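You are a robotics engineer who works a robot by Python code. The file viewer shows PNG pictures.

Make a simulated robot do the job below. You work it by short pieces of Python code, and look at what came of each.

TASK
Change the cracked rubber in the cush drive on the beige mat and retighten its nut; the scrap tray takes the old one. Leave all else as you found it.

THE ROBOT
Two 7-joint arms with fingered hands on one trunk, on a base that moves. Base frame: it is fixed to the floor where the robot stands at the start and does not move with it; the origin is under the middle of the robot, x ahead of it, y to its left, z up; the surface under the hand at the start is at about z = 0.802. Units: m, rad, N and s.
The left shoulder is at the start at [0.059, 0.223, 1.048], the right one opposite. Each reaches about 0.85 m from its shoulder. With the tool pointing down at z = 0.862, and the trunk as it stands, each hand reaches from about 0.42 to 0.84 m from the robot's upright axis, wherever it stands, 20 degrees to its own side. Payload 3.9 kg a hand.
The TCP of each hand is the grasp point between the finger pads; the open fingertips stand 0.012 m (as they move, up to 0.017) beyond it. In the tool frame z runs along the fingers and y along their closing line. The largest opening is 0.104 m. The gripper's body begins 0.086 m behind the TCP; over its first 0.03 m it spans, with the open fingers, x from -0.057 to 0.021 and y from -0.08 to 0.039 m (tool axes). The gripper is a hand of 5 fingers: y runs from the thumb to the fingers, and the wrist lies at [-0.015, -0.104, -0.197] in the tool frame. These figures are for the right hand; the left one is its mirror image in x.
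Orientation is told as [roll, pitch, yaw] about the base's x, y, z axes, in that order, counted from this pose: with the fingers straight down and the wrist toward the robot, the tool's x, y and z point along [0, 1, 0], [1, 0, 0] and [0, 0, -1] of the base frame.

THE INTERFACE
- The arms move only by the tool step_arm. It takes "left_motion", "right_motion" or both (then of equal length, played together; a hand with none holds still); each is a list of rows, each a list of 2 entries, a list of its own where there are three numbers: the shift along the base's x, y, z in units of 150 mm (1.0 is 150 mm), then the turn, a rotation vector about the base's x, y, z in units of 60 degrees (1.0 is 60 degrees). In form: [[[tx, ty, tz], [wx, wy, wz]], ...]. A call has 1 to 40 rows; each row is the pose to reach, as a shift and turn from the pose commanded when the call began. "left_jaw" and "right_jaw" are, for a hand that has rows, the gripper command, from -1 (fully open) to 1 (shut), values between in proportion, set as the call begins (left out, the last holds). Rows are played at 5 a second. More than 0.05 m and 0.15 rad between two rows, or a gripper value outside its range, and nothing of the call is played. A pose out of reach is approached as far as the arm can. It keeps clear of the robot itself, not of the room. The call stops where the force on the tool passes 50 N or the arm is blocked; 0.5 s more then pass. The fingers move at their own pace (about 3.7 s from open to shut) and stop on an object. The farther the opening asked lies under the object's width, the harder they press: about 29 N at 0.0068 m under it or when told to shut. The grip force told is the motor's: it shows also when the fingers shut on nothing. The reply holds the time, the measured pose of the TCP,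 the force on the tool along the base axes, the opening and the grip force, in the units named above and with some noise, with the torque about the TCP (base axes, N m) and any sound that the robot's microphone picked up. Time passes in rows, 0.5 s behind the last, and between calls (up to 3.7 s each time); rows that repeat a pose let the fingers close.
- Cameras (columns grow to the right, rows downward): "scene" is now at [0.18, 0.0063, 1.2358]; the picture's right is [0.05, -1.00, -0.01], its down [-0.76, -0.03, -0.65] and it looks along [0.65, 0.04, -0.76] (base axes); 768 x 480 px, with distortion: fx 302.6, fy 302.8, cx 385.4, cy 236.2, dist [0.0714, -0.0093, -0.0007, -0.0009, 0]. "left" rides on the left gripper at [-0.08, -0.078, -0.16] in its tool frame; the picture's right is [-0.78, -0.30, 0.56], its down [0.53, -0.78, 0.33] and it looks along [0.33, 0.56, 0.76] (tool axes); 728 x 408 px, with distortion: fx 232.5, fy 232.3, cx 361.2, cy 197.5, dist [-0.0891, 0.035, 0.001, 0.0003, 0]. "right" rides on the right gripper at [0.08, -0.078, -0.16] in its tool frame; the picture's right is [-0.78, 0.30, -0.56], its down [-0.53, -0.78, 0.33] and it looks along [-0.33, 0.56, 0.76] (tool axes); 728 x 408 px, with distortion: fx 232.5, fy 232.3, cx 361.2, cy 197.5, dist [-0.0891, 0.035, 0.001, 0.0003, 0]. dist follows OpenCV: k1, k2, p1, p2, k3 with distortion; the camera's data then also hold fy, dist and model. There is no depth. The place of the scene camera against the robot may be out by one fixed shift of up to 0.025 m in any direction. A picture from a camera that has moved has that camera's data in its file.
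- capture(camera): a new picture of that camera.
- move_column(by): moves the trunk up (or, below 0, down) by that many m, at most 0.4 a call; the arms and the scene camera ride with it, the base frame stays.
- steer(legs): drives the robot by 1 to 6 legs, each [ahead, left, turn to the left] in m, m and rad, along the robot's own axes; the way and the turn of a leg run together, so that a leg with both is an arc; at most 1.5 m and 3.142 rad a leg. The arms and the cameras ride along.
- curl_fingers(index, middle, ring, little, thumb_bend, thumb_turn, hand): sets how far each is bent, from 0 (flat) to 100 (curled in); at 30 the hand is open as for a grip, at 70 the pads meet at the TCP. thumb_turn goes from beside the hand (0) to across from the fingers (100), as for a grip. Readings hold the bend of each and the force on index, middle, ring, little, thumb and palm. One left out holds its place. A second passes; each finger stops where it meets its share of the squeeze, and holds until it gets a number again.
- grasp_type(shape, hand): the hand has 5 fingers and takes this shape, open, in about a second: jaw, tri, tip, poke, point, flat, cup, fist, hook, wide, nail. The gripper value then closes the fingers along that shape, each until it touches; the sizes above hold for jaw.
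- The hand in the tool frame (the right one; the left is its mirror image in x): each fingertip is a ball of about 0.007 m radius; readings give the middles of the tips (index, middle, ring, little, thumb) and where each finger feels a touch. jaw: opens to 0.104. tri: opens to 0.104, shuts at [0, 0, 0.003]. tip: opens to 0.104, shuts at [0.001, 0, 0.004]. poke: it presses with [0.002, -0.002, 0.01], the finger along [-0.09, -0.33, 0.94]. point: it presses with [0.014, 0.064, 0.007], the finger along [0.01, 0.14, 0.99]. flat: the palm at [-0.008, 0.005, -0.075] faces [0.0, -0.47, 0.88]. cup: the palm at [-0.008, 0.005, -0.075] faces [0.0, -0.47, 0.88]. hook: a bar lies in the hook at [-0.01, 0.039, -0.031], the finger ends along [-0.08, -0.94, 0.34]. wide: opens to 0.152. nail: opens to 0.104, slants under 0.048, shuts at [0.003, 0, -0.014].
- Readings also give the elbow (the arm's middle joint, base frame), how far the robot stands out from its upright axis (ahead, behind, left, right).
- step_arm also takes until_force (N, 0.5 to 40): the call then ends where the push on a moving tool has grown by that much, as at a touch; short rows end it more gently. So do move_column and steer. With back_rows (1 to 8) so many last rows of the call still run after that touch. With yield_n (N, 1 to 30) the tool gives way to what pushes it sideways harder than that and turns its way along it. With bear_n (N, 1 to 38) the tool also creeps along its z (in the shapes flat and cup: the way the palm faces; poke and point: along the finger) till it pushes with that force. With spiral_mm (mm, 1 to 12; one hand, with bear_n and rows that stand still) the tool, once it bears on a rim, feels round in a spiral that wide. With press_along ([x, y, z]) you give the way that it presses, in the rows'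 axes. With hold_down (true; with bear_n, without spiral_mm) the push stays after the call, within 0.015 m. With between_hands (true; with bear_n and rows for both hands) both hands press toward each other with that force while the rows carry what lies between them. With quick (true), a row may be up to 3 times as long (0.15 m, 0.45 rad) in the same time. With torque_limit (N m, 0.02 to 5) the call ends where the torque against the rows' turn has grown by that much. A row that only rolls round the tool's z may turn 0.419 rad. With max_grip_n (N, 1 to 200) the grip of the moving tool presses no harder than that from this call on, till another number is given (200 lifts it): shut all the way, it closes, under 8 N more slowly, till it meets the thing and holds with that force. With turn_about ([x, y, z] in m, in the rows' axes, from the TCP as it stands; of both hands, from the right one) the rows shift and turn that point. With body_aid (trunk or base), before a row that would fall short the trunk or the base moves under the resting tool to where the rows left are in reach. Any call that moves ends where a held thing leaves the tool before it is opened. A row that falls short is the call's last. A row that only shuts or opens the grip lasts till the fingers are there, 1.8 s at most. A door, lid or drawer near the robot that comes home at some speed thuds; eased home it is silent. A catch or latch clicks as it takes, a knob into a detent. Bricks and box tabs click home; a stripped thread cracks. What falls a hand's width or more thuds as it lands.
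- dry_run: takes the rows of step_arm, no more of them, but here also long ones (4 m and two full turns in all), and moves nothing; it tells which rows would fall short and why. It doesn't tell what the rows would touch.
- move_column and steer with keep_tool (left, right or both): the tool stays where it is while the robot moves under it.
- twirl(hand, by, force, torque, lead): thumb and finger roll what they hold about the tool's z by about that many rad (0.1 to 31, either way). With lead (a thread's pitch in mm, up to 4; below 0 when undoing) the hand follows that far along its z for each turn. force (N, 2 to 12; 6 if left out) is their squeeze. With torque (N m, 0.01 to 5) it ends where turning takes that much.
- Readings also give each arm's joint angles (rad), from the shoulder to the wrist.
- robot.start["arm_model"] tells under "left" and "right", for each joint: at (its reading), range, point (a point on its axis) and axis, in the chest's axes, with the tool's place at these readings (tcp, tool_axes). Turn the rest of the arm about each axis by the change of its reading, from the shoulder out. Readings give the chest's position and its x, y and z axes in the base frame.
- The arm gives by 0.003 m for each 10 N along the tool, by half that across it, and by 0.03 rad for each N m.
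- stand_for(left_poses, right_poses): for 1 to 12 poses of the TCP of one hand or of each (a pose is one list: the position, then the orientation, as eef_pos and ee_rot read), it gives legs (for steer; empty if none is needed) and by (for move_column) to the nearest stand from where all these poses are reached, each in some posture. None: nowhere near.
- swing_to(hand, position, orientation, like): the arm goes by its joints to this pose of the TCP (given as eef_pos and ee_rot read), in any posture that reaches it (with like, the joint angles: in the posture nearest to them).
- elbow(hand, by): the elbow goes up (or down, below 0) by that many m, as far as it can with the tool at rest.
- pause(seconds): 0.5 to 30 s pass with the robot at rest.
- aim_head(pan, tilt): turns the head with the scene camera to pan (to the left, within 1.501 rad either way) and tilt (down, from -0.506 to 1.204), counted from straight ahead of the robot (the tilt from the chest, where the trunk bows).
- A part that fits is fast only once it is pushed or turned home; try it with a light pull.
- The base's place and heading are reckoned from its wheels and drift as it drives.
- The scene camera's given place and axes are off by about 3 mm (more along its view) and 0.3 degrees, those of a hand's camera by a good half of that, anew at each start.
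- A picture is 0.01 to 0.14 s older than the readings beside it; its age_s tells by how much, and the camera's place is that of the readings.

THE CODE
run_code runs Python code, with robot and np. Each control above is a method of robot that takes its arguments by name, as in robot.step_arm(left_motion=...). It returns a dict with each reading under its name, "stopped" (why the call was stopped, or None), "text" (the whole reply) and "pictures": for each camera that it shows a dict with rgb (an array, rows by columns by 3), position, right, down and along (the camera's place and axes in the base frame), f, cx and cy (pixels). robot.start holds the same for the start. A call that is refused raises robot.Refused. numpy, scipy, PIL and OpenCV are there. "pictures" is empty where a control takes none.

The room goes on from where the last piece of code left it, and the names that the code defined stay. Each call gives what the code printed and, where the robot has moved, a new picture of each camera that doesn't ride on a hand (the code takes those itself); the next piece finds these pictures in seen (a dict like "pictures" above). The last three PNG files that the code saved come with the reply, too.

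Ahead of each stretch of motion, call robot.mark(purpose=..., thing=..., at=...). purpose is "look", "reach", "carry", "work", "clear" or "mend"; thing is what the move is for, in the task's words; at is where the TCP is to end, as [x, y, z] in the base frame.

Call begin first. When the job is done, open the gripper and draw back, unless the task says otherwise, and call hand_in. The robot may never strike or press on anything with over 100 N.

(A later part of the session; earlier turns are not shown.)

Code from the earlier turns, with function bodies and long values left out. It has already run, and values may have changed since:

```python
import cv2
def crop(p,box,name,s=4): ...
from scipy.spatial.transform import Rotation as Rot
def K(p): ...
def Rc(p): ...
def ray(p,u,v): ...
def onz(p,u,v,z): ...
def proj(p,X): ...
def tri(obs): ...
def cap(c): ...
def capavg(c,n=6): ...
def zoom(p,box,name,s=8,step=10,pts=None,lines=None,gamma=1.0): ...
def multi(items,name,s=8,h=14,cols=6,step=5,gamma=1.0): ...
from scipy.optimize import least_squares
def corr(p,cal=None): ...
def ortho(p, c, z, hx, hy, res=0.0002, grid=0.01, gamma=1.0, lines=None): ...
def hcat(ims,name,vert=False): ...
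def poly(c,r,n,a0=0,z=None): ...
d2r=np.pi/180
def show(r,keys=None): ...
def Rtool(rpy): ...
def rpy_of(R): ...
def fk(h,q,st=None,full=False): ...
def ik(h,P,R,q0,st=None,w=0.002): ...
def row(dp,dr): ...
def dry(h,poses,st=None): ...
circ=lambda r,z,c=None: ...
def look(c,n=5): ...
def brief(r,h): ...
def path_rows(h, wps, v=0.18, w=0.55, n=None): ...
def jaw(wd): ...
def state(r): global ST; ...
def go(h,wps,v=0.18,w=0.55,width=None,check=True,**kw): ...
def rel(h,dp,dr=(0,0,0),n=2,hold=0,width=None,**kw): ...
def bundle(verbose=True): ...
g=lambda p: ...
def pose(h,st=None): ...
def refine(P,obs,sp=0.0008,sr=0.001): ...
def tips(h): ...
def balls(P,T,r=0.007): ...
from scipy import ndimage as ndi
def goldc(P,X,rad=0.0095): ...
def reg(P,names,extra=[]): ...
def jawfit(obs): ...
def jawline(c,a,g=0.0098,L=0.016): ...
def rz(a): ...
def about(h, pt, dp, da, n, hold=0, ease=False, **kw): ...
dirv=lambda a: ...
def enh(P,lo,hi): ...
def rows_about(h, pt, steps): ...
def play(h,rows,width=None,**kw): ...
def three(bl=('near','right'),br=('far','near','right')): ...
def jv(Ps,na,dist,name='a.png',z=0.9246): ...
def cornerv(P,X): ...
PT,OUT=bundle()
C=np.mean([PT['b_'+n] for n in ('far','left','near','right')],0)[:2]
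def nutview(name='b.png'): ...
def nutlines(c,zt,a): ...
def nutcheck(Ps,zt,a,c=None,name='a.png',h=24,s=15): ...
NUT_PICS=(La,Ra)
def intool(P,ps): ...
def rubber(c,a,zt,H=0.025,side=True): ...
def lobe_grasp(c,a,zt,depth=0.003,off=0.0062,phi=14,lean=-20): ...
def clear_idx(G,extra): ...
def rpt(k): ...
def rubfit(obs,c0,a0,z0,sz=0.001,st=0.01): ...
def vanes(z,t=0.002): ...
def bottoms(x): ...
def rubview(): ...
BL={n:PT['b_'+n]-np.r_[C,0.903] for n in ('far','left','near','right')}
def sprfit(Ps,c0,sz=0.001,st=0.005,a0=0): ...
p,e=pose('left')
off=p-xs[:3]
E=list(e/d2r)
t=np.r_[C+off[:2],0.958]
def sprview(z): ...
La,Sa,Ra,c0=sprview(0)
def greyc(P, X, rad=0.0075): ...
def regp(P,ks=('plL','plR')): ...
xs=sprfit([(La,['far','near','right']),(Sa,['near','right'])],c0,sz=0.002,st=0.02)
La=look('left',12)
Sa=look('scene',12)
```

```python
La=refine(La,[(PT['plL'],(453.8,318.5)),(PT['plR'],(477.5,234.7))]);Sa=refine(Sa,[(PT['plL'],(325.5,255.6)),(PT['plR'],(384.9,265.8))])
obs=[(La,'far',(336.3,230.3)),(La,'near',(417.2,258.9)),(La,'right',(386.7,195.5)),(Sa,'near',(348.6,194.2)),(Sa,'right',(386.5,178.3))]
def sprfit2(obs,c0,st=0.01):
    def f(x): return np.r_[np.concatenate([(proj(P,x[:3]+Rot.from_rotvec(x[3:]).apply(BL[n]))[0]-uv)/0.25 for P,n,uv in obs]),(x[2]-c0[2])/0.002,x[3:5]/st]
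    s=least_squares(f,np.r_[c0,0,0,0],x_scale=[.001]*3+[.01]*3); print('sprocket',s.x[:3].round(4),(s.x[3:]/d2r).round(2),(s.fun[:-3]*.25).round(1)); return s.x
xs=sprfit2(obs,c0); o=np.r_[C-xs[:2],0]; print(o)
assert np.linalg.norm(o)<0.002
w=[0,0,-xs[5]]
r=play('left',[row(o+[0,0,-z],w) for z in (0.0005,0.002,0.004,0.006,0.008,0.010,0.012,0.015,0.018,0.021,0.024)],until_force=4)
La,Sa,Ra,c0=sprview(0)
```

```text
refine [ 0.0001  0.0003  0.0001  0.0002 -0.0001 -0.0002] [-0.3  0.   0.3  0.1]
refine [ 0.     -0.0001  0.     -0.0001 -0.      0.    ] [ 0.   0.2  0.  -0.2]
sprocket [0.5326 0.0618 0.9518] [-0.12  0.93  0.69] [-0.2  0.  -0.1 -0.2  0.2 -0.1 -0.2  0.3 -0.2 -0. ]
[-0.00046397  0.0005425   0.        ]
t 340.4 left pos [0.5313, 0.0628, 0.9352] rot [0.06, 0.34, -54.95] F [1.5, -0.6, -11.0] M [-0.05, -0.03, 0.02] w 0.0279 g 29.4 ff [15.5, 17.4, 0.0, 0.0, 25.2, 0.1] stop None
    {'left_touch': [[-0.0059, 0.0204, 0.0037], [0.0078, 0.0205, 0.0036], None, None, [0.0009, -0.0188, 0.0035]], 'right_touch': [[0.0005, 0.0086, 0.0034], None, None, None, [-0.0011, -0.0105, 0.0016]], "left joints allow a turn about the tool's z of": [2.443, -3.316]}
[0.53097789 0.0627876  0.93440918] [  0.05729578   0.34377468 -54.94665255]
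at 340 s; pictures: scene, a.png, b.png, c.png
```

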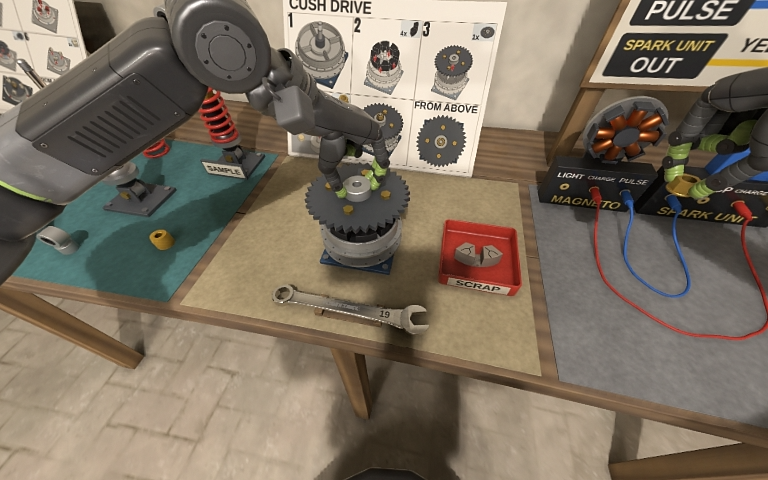

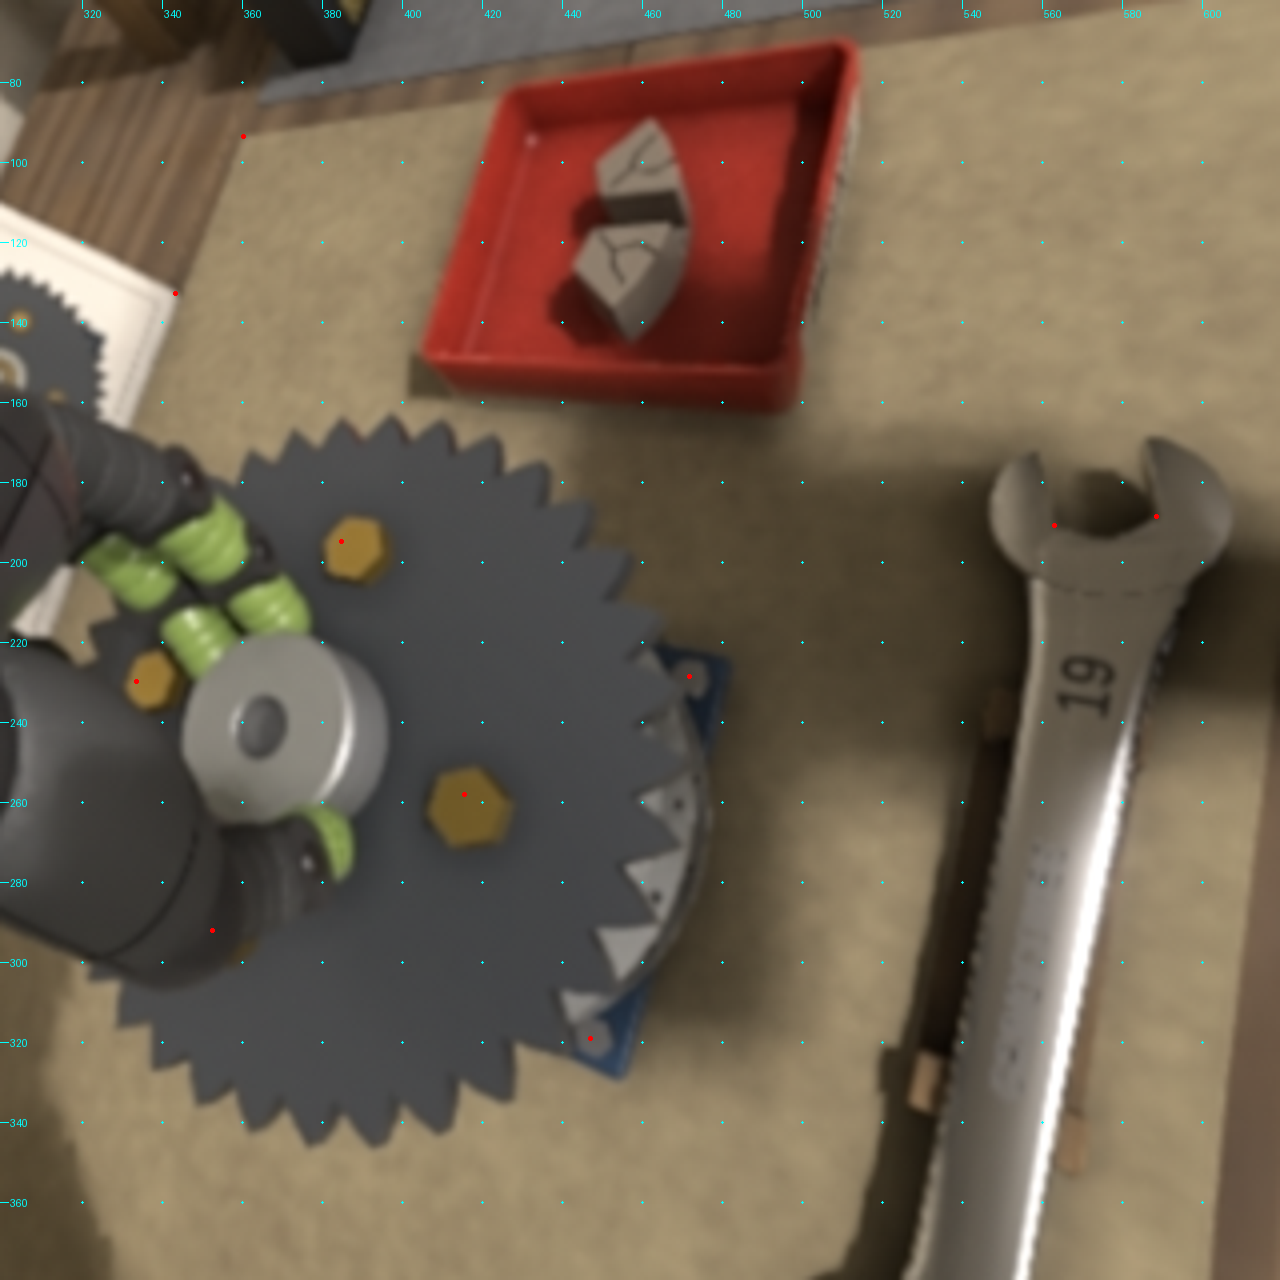

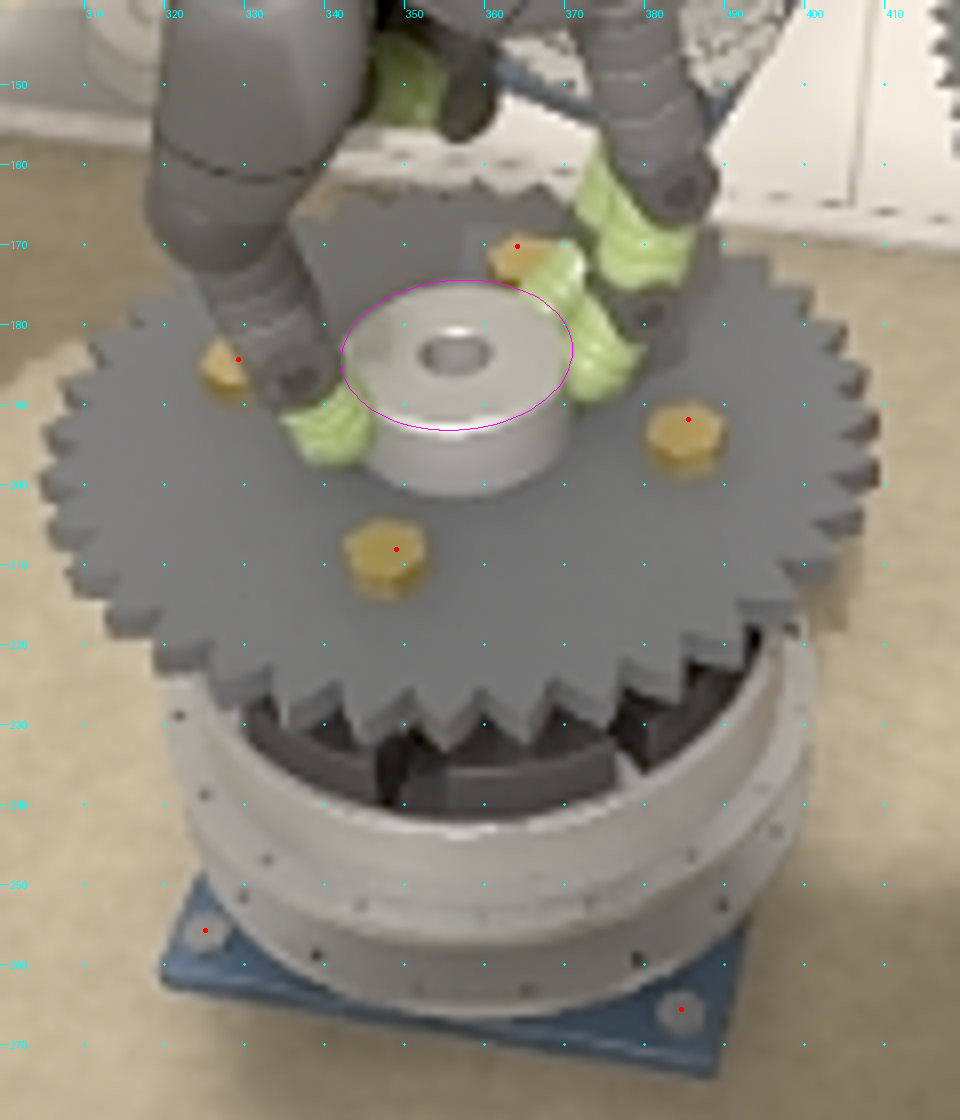

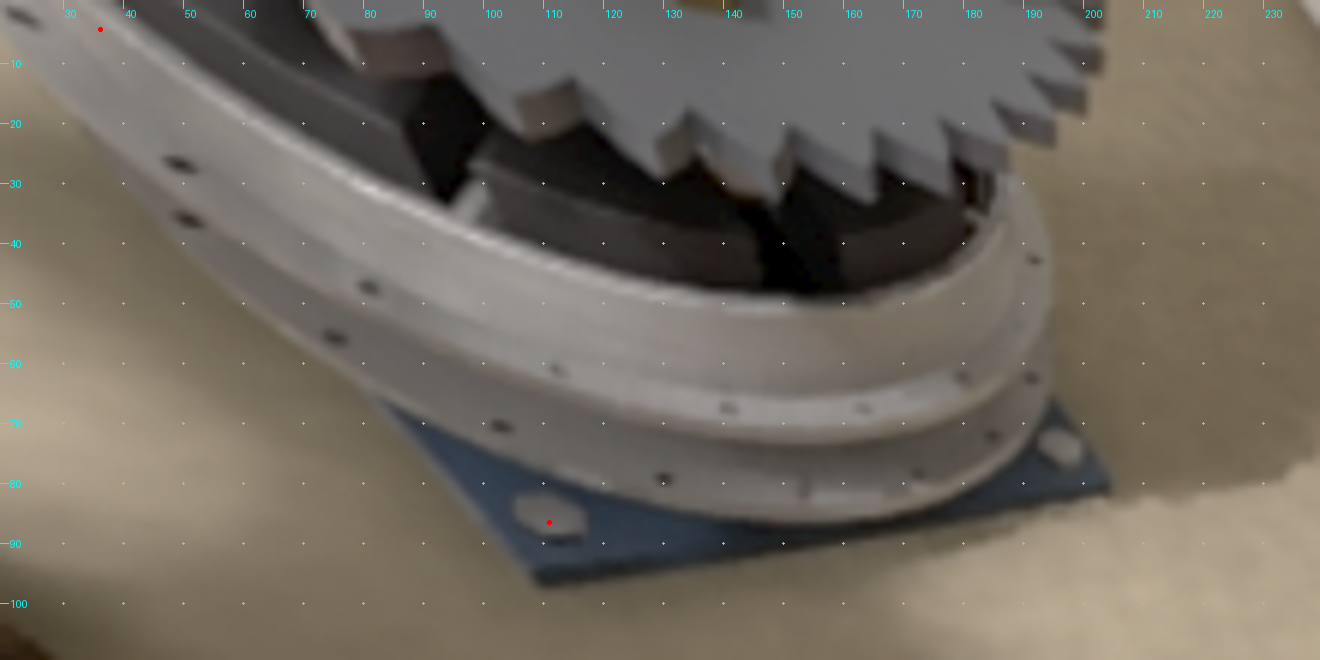

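```python
La=refine(La,[(PT['plL'],(447.8,319.2)),(PT['plR'],(472.2,228.6))])
obs=[(La,n,goldc(La,c0+rz(-2)@BL[n])-b) for n,b in (('far',[0.9,0.2]),('near',[1.0,0.2]),('right',[0.5,0.2]))]+[(Sa,'near',(347.6,208.1)),(Sa,'right',(385.2,193.1))]
xs=sprfit2(obs,c0); print(C-xs[:2])
assert abs(xs[5])<0.07
o=np.array([0.0004,-0.0002,0]); w=np.array([0,0,-xs[5]+0.3*d2r])
r=play('left',[row(o+[0,0,-z],w*s) for z,s in ((0.001,0.7),(0.003,1),(0.0055,1),(0.008,1),(0.011,1),(0.015,1),(0.019,1),(0.022,1),(0.0245,1),(0.027,1))],until_force=7)
La,Sa,Ra,c0=sprview(0)
```

```text
refine [ 0.0003  0.0001  0.      0.0001 -0.0002 -0.0001] [-0.2 -0.   0.1  0.1]
sprocket [0.5321 0.0629 0.9265] [-0.15  0.99 -2.28] [-0.2 -0.1  0.  -0.1  0.  -0.  -0.   0.2 -0.2  0.1]
[-0.00003785 -0.00056999]
t 342.6 left pos [0.5309, 0.0624, 0.91] rot [0.06, 0.23, -52.43] F [1.1, -0.9, -4.7] M [-0.02, -0.06, 0.02] w 0.0278 g 28.9 ff [15.3, 16.8, 0.0, 0.0, 25.8, 0.0] stop None
    {'left_touch': [[-0.0062, 0.0206, 0.0041], [0.007, 0.0215, 0.0036], None, None, [0.0003, -0.019, 0.0033]], 'right_touch': [[0.0012, 0.0091, 0.003], None, None, None, [0.0001, -0.0096, 0.0026]], "left joints allow a turn about the tool's z of": [2.618, -3.316]}
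[0.53032683 0.0623976  0.90958598] [  0.05729578   0.22918312 -52.42563825]
at 343 s; pictures: scene, a.png, b.png, c.png
```

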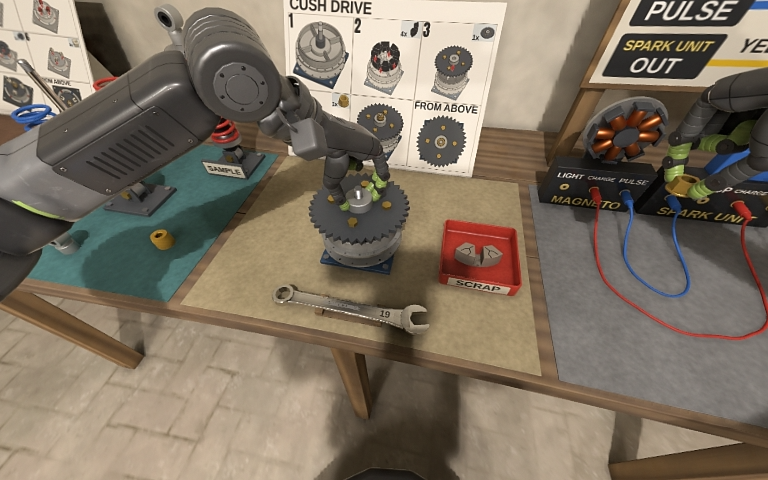

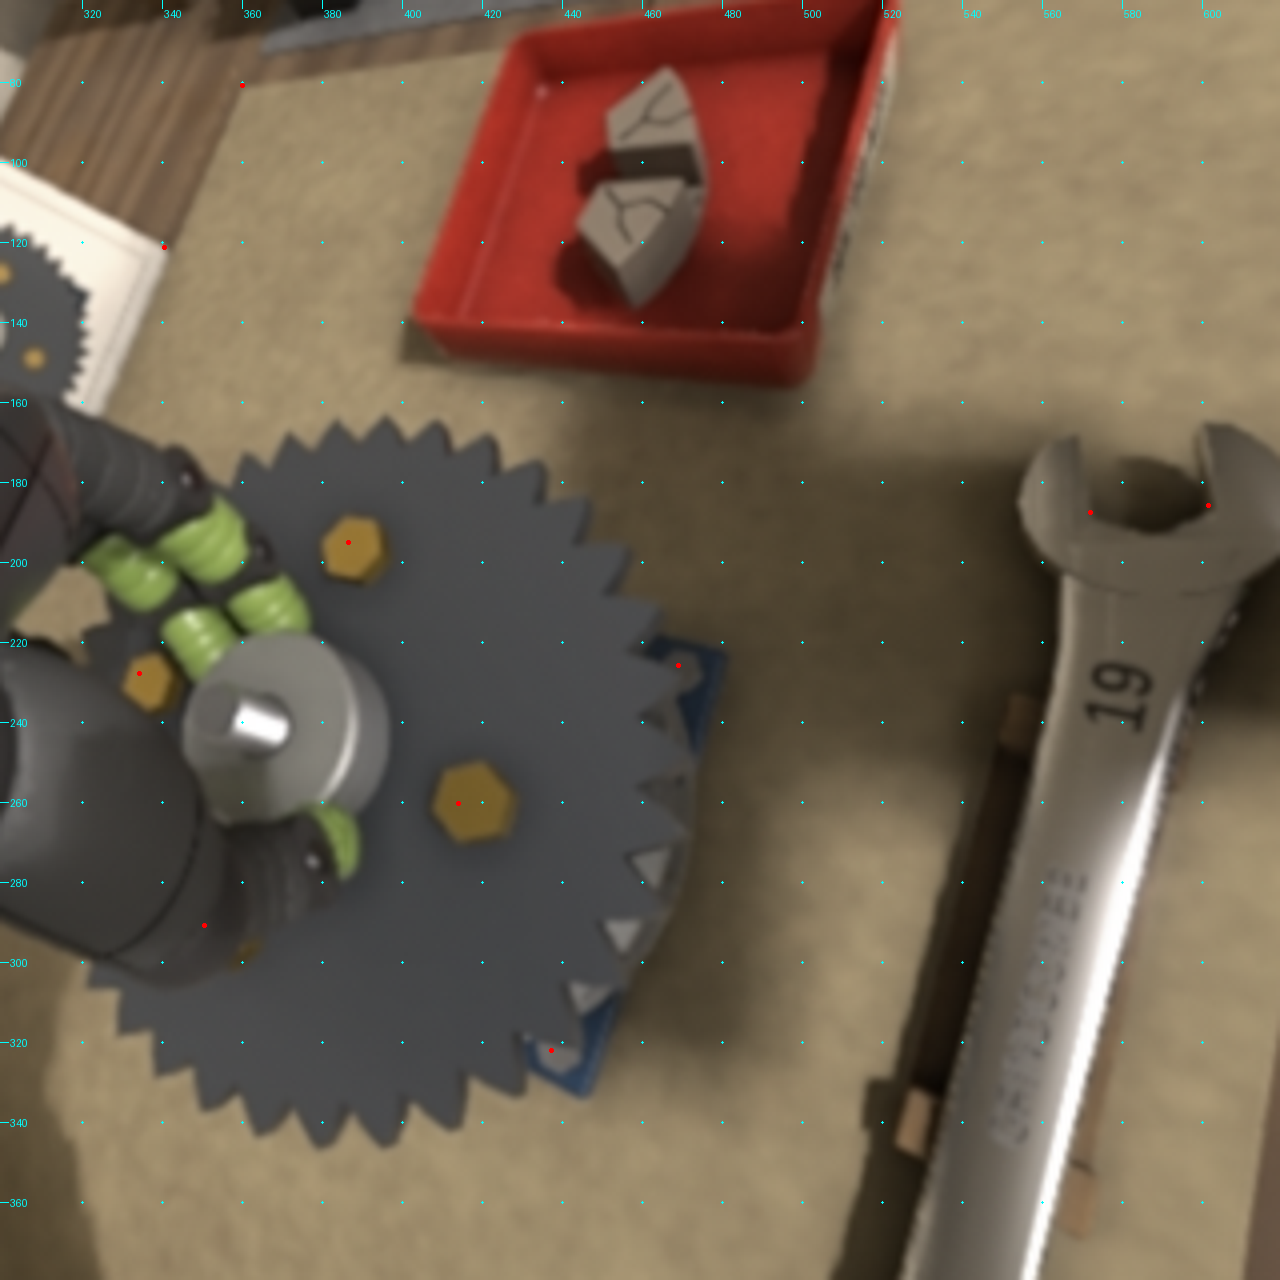

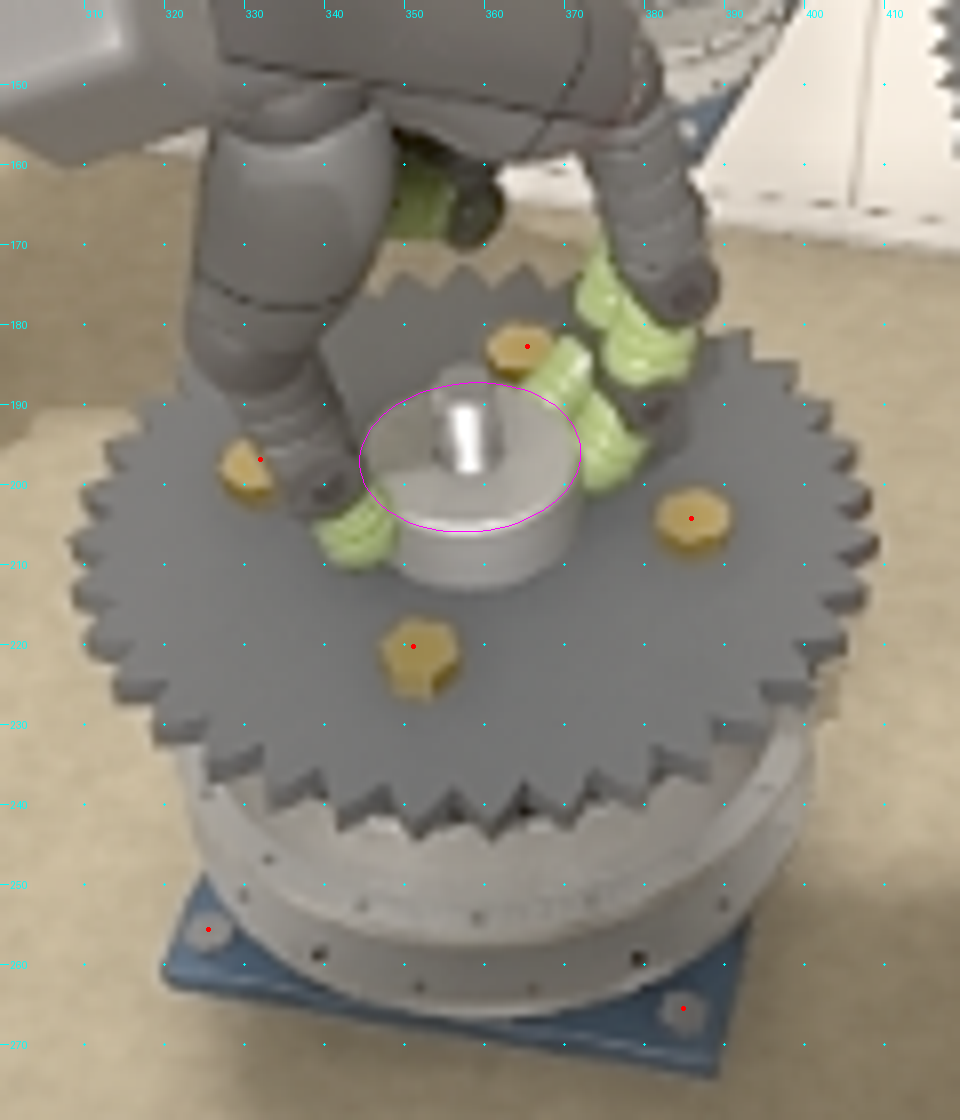

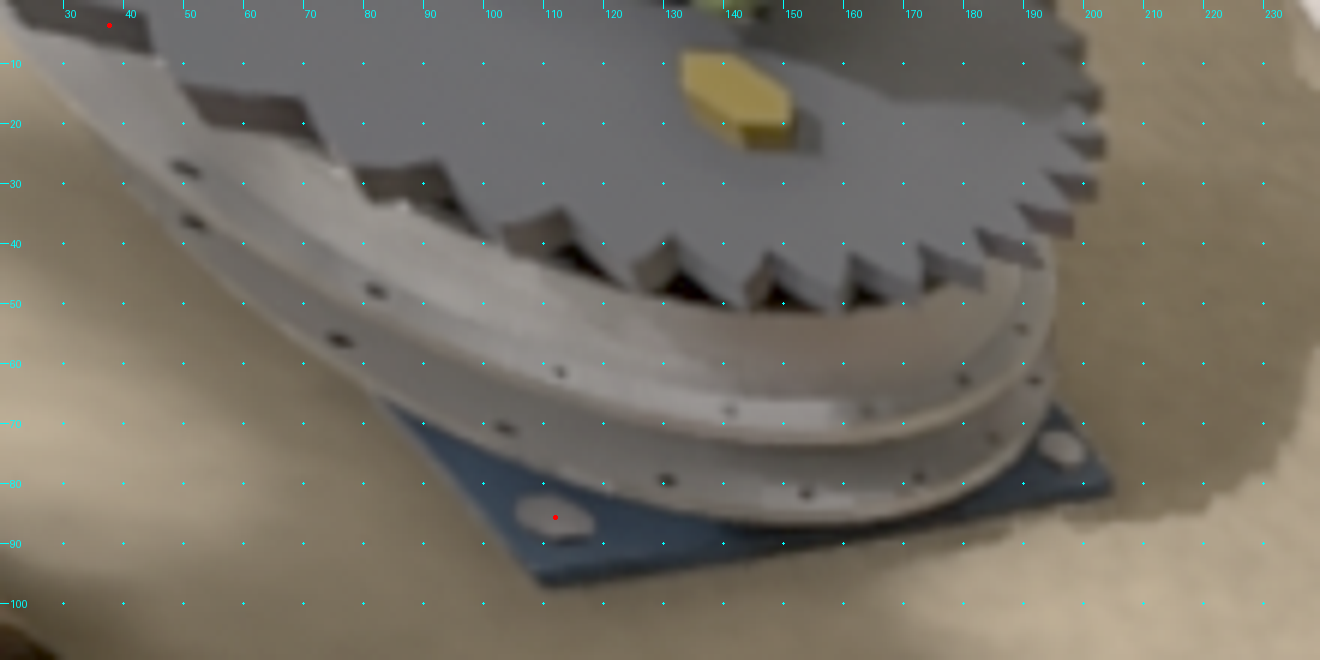

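```python
robot.mark(purpose='work',thing='sprocket',at=list(pose('left')[0]))
r=play('left',[row([0.0003,0,-z],[0,0,0]) for z in (0.002,0.004,0.005)]); print(pose('left'))
robot.mark(purpose='clear',thing='sprocket',at=[0.47,0.27,0.98])
r=play('left',[row([0,0,z],[0,0,0]) for z in (0.002,0.0035,0.0035)],width=0.054)
print(r['left_width'])
assert r['left_gripper_force']<2
p,e=pose('left'); E=list(e/d2r)
r=go('left',[[*(p+[0,0,0.012]),*E],[*(p+[0,0,0.035]),*E],[0.515,0.12,0.972,0,0,-42],[0.47,0.27,0.98,0,0,-12]],v=0.14)
La=regp(look('left',10),('plL',));Sa=regp(look('scene',10));Ra=look('right',12)
xs=sprfit([(La,['far','near','right','left']),(Sa,['near','right','left'])],np.r_[C,0.903],sz=0.003,st=0.03)
hcat([zoom(NUT_PICS[1],(328,210,383,272),'/tmp/1.jpg',10,5,gamma=0.7),zoom(Ra,(328,210,383,272),'/tmp/1.jpg',10,5,gamma=0.7),zoom(Sa,(655,160,715,205),'/tmp/1.jpg',9,5,gamma=0.7)],'a.png')
```

```text
t 343.5 left pos [0.5316, 0.0625, 0.9093] rot [0.0, -0.06, -52.31] F [-0.3, 0.7, 6.4] M [-0.01, -0.03, -0.04] w 0.0279 g 29.1 ff [16.0, 17.4, 0.1, 0.1, 28.9, 0.0] stop None
    {'left_touch': [[-0.0065, 0.0194, 0.0042], [0.0081, 0.0201, 0.0038], None, None, [-0.0005, -0.0199, 0.003]], 'right_touch': [[0.0008, 0.0084, 0.0034], None, None, None, [0.0004, -0.0098, 0.0016]], "left joints allow a turn about the tool's z of": [2.793, -3.316]}
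(array([0.53056956, 0.06224333, 0.90898884]), array([ 0.   , -0.001, -0.913]))
t 344.6 left pos [0.5301, 0.0622, 0.9076] rot [-0.06, 0.11, -52.25] F [0.5, 0.2, 1.7] M [-0.06, -0.03, -0.01] w 0.0549 g 0.0 ff [0.8, 1.2, 0.1, 0.1, 0.1, 0.1] stop None
    {'left_touch': [[-0.0136, 0.0376, 0.0109], [0.0117, 0.0347, 0.0112], None, None, None], 'right_touch': [[0.0016, 0.0093, 0.0028], None, None, None, [0.0009, -0.0101, 0.0021]], "left joints allow a turn about the tool's z of": [2.618, -3.316]}
0.0549
t 347.4 left pos [0.4701, 0.2717, 0.9779] rot [0.11, -0.06, -12.09] F [-0.8, 0.0, 0.3] M [-0.02, 0.04, 0.0] w 0.0547 g 0.0 ff [0.0, 0.1, 0.0, 0.1, 0.1, 0.0] stop None
    {'right_touch': [[0.0011, 0.0094, 0.003], None, None, None, [0.0013, -0.0105, 0.0018]], "left joints allow a turn about the tool's z of": [3.316, -2.618]}
[array([ 0.4, -0.2])]
refine [ 0.0001  0.0003 -0.      0.0002 -0.0001  0.0001] [-0.1  0. ]
[array([-0.3,  0.3]), array([0.2, 0.7])]
refine [ 0.0005 -0.      0.0002 -0.0001 -0.0005 -0.    ] [ 0.2  0.1 -0.2 -0.3]
sprocket [0.5309 0.0623 0.9039] [0.16 0.17 1.68] [-0.3 -0.  -0.1 -0.2  0.1 -0.2 -0.1 -0.1 -0.1  0.2 -0.1  0.5 -0.1  0.3] [array([485.7,  69.8]), array([545.7, 105.2]), array([549.9,  56.3]), array([479.1, 112.3]), array([352.6, 220.8]), array([386.6, 204. ]), array([332.4, 197.7])]
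at 347 s; pictures: scene, a.png
```

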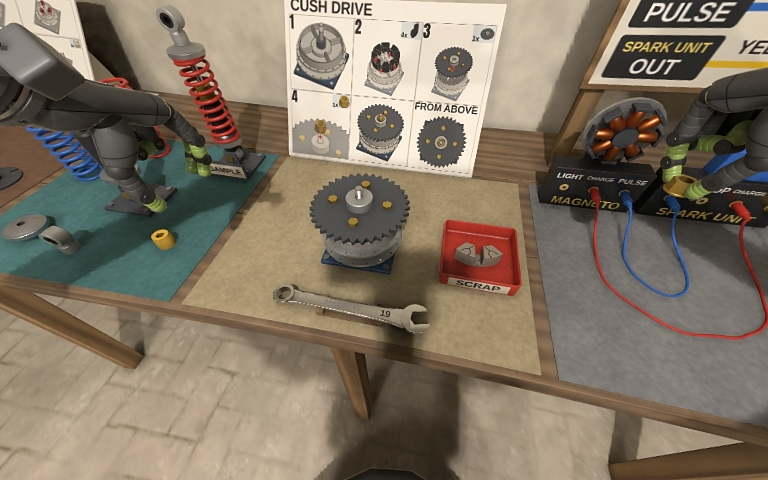

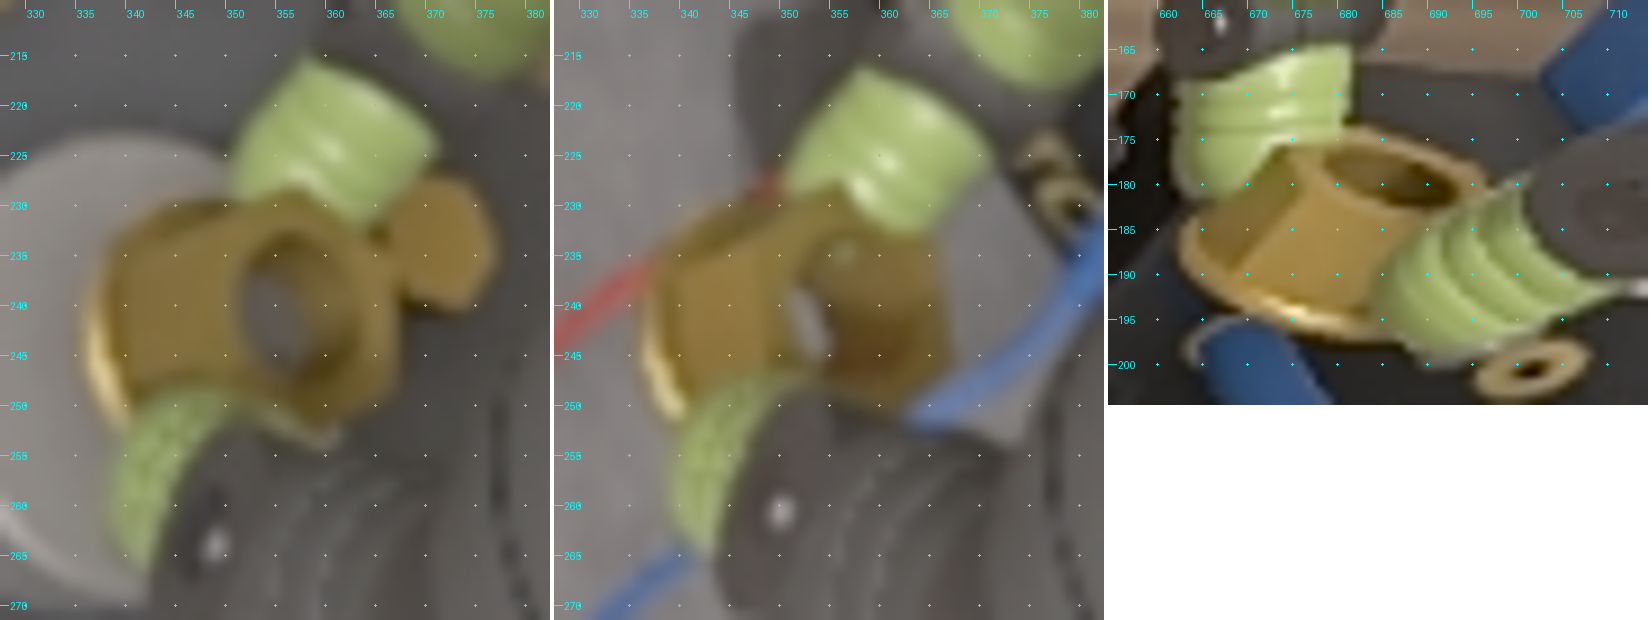

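```python
robot.mark(purpose='carry',thing='nut',at=[*C,0.928])
La0=La
r=go('right',[[0.515,-0.05,0.995,0,0,24],[C[0]+0.0008,C[1]-0.003,0.968,0,0,28],[C[0]+0.0012,C[1],0.947,0,0,28]],v=0.14)
La=look('left',12);Ra=look('right',12);Sa=look('scene',12)
pp=[PT['b_stud']]+[np.r_[C,0.903]+rz(1.7)@BL[n] for n in BL]+[PT['plL']]
p,e=pose('right');print(p)
def nv(Ps,zt,a,name,ln=True,h=32,s=8):
    ims=[]
    for P in Ps:
        u,v=proj(P,[*C,zt-0.014])[0]
        ims.append(zoom(P,(u-h,v-h,u+h,v+h),'/tmp/1.jpg',s,5,lines=nutlines(C,zt,a)+[circ(0.0062,zt)] if ln else None,pts=pp if ln else None,gamma=0.75))
    return hcat(ims,name)
hcat([nv((La,Ra,Sa),p[2]+0.004,-2,None),nv((La,Ra,Sa),p[2]+0.004,-2,None,False)],'a.png',True)
hcat([zoom(La,(460,20,600,190),'/tmp/1.jpg',5,10,pts=pp),zoom(Ra,(230,185,390,310),'/tmp/1.jpg',6,10,pts=pp)],'b.png')
```

```text
t 351.5 right pos [0.5342, 0.0626, 0.9472] rot [0.11, -0.11, 27.96] F [1.0, 0.5, -1.0] M [-0.02, -0.02, -0.02] w 0.0136 g 29.1 ff [26.9, 0.0, 0.0, 0.0, 26.9, 0.0] stop None
    {'right_touch': [[0.0014, 0.0092, 0.0029], None, None, None, [-0.0003, -0.01, 0.0023]], "right joints allow a turn about the tool's z of": [1.92, -0.524]}
[0.53407615 0.0622357  0.94704692]
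at 352 s; pictures: scene, a.png, b.png
```

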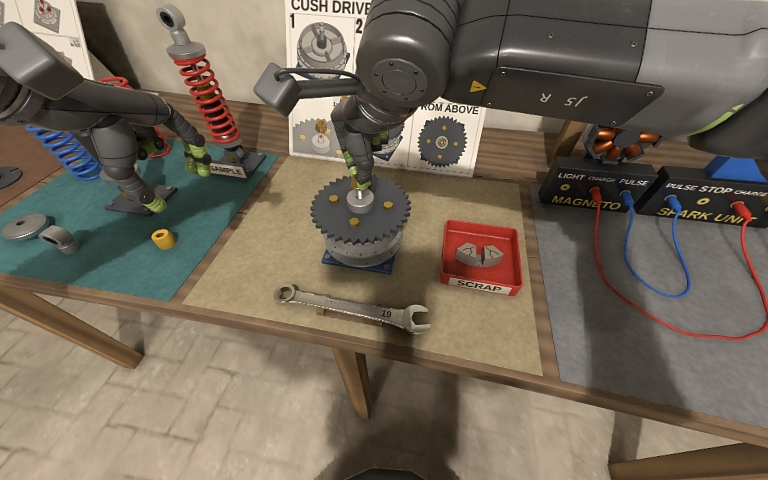

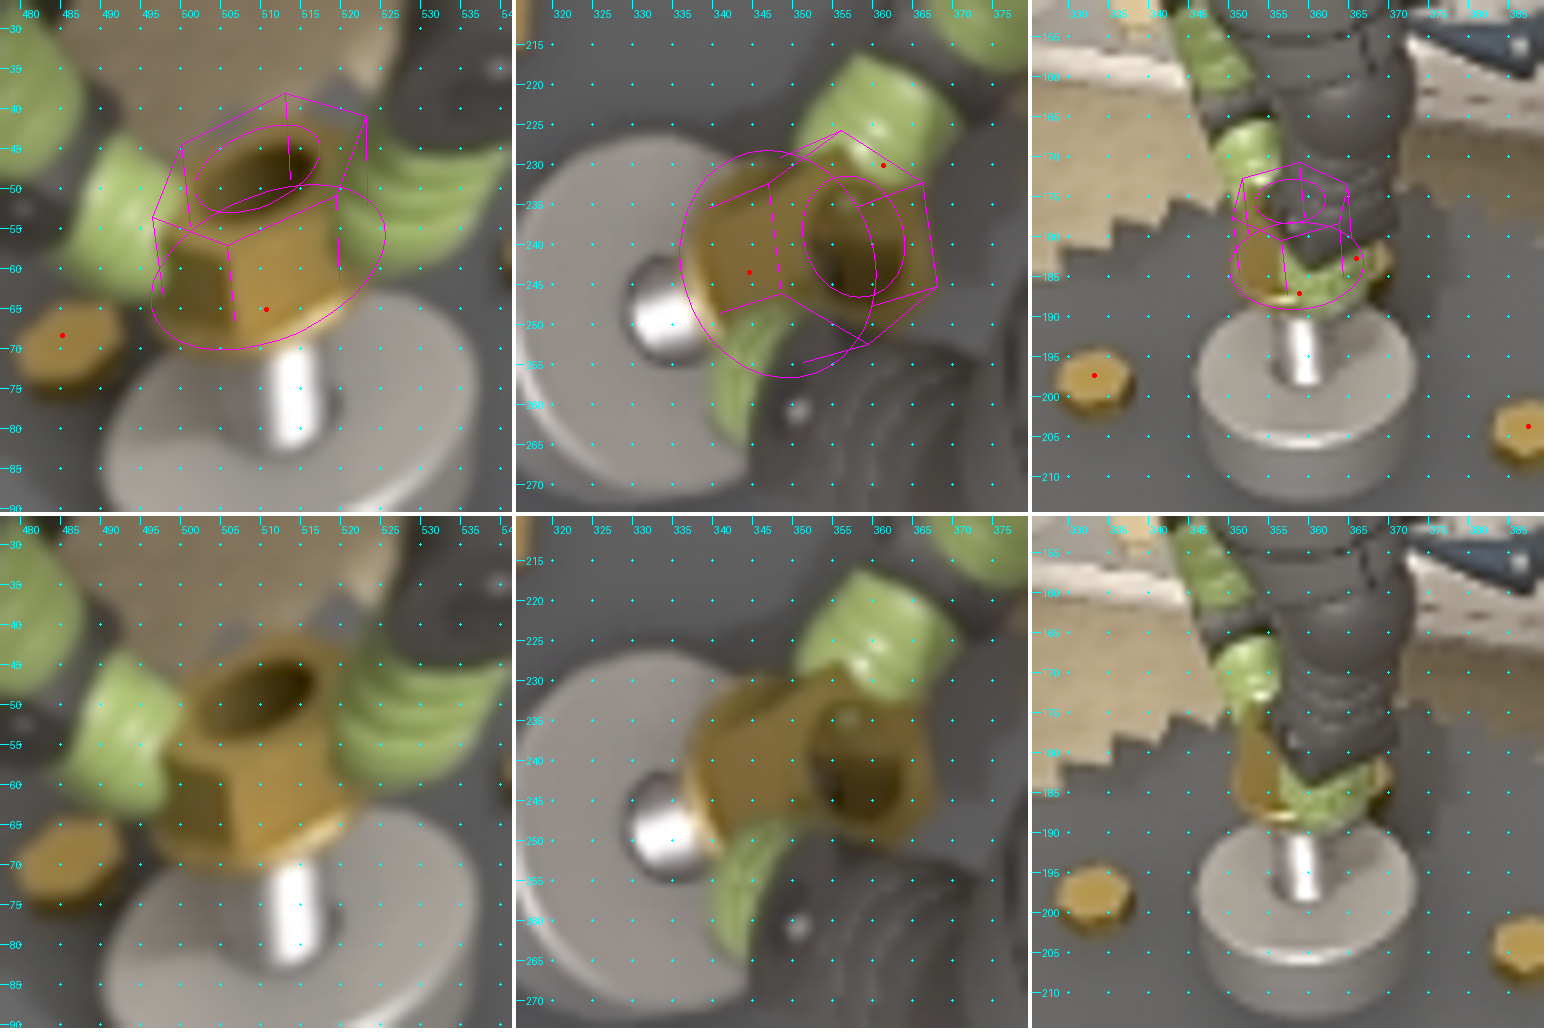

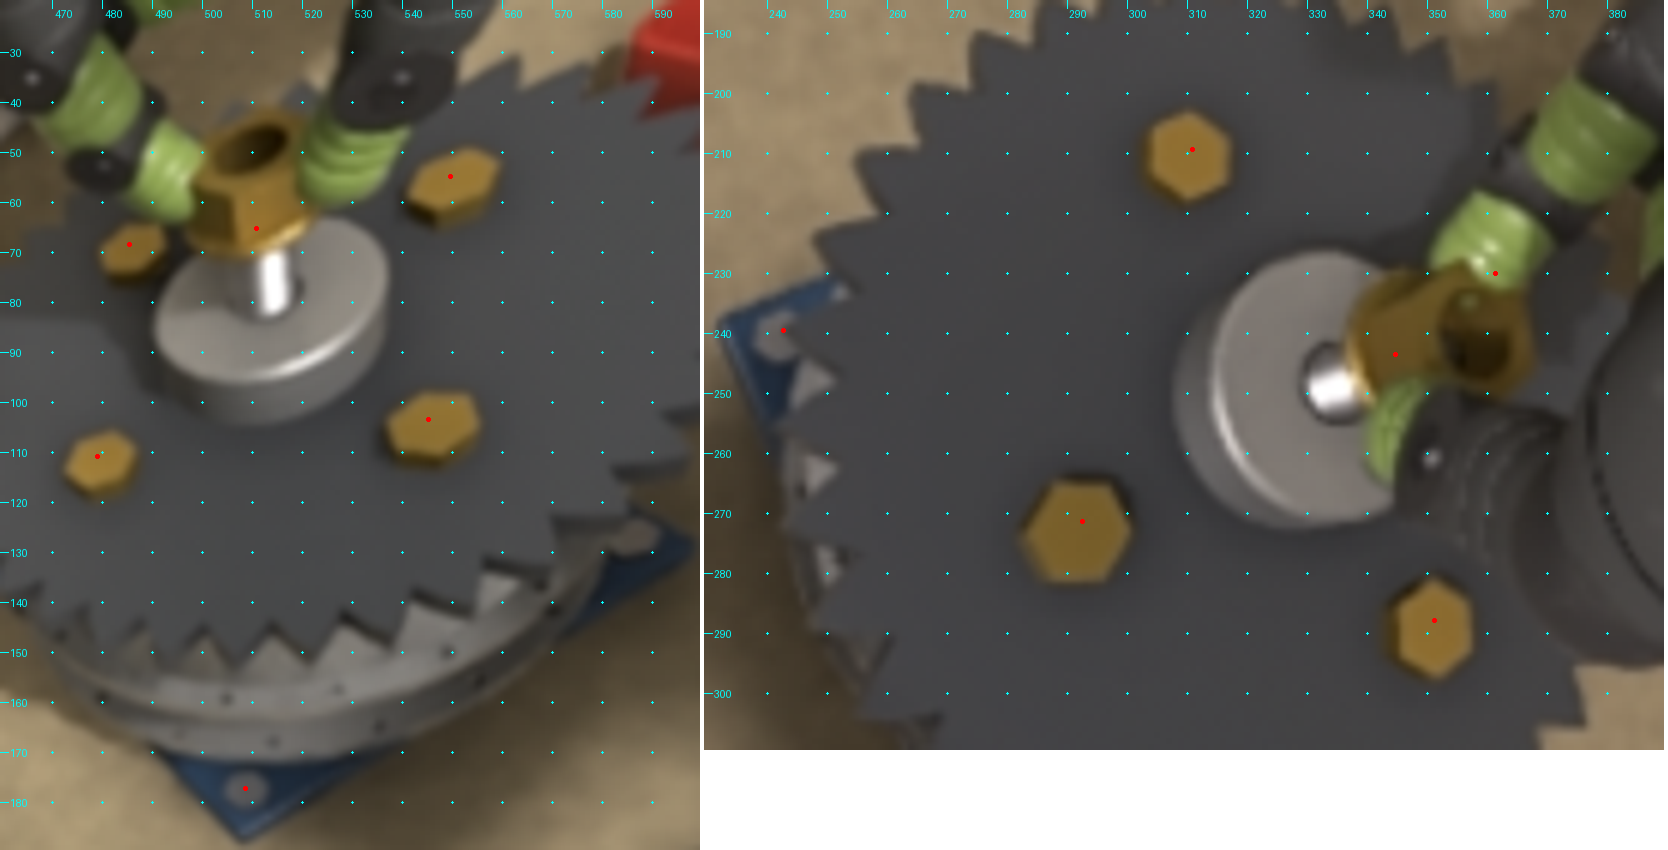

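```python
PT0=dict(PT)
for n in BL: PT['b_'+n]=np.r_[C+[-0.0006,0],0.903]+rz(1.7)@BL[n]
La=reg(La,['left','near','right'],[(PT['plL'],(508.8,177.5))]);Ra=reg(Ra,['left','near','right']);Sa=reg(Sa,['left','near','right'])
X,e_=tri([(La,509.8,49.2),(Ra,357.8,240.2)]);print(X,e_,C)
ims=[]
for P in (La,Ra,Sa):
    u,v=proj(P,[*C,0.936])[0]
    ims.append(zoom(P,(u-24,v-24,u+24,v+26),'/tmp/1.jpg',11,5,lines=nutlines(X,X[2],-2)+[circ(0.0062,X[2],X),circ(0.006,0.9115)],gamma=0.75))
hcat(ims,'a.png')
```

```text
[array([479.6, 111.6]), array([546.5, 104.2]), array([550.5,  55.4])]
refine [ 0.0005 -0.0001  0.0002 -0.0001 -0.0003 -0.0001] [ 0.1 -0.2 -0.2  0.   0.1 -0.   0.   0.1]
[array([310.3, 210.4]), array([291.9, 273.4]), array([351.3, 289.5])]
refine [ 0.0008  0.0007 -0.0006  0.0004 -0.0002 -0.0001] [ 0.1  0.2  0.1 -0.3 -0.2  0. ]
[array([333.1, 197.7]), array([353.5, 220.9]), array([387.6, 204.1])]
refine [ 0.0001 -0.     -0.0001 -0.      0.0001 -0.0001] [ 0.1  0.1 -0.  -0.1 -0.1  0.1]
[0.53264117 0.06216344 0.94961364] [array([-0.1, -0.1]), array([-0.1,  0.1])] [0.53210303 0.06234439]
at 352 s; pictures: a.png
```

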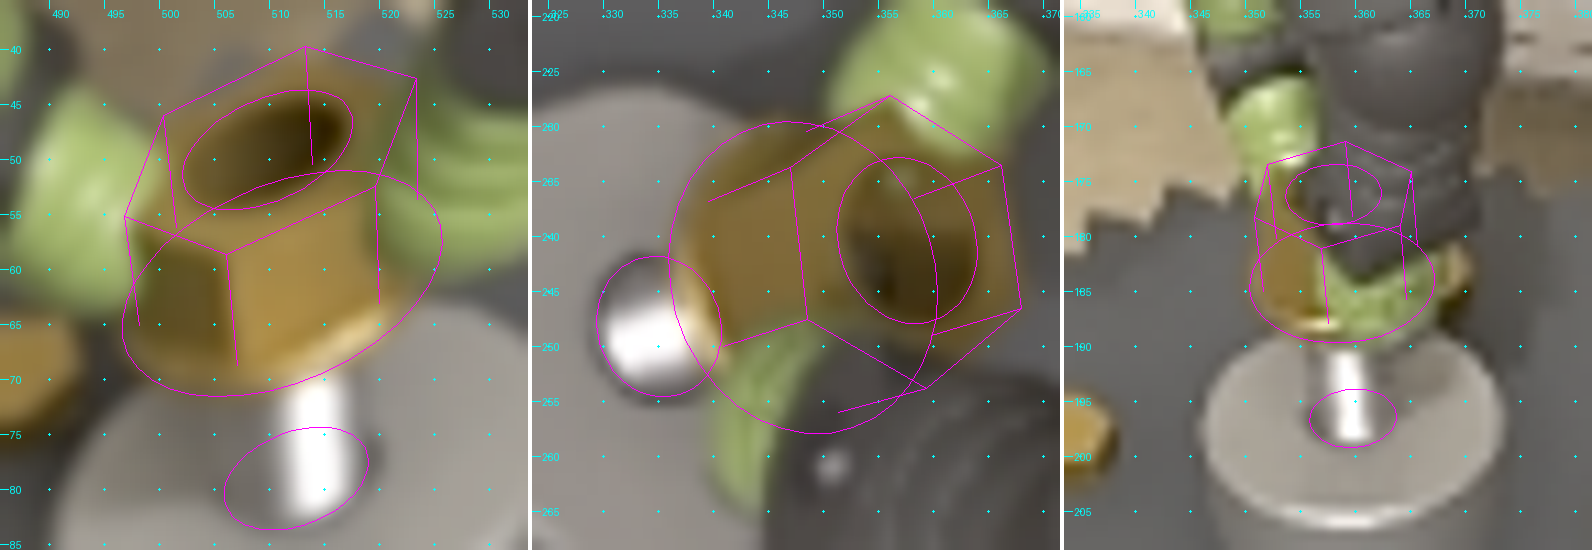

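```python
o=np.array([-0.0005,0.0002,0])
r=play('right',[row(o+[0,0,-z],[0,0,0]) for z in (0.001,0.0025,0.004,0.0055,0.007,0.009,0.0115,0.014,0.016,0.0175,0.019)],until_force=3)
p,e=pose('right');print(p)
def nutlook(zt,a):
    La=reg(look('left',8),['left','near'],[(PT['plL'],(508.8,177.5))]);Ra=reg(look('right',8),['left','near'])
    nutcheck((La,Ra),zt,a); return La,Ra
La,Ra=nutlook(p[2]+0.0026,-2)
```

```text
t 353.9 right pos [0.5344, 0.0618, 0.9303] rot [0.11, -0.23, 27.96] F [0.4, 0.0, 2.0] M [0.0, -0.03, 0.0] w 0.0136 g 28.9 ff [26.6, 0.1, 0.0, 0.0, 27.4, 0.1] stop None
    {'right_touch': [[0.0006, 0.0092, 0.0027], None, None, None, [0.0017, -0.0104, 0.0014]], "right joints allow a turn about the tool's z of": [1.92, -0.524]}
[0.53356741 0.06211068 0.929625  ]
[array([479.6, 111.7]), array([546.3, 104.2])]
refine [ 0.0006 -0.0001  0.0001 -0.     -0.0003  0.    ] [ 0.2 -0.2 -0.2  0.1  0.   0.1]
[array([318.1, 204.7]), array([299.1, 271.4])]
refine [ 0.0017 -0.0004  0.0001 -0.0002 -0.0006  0.0001] [-0.1  0.2  0.2 -0.2]
at 354 s; pictures: scene, a.png
```

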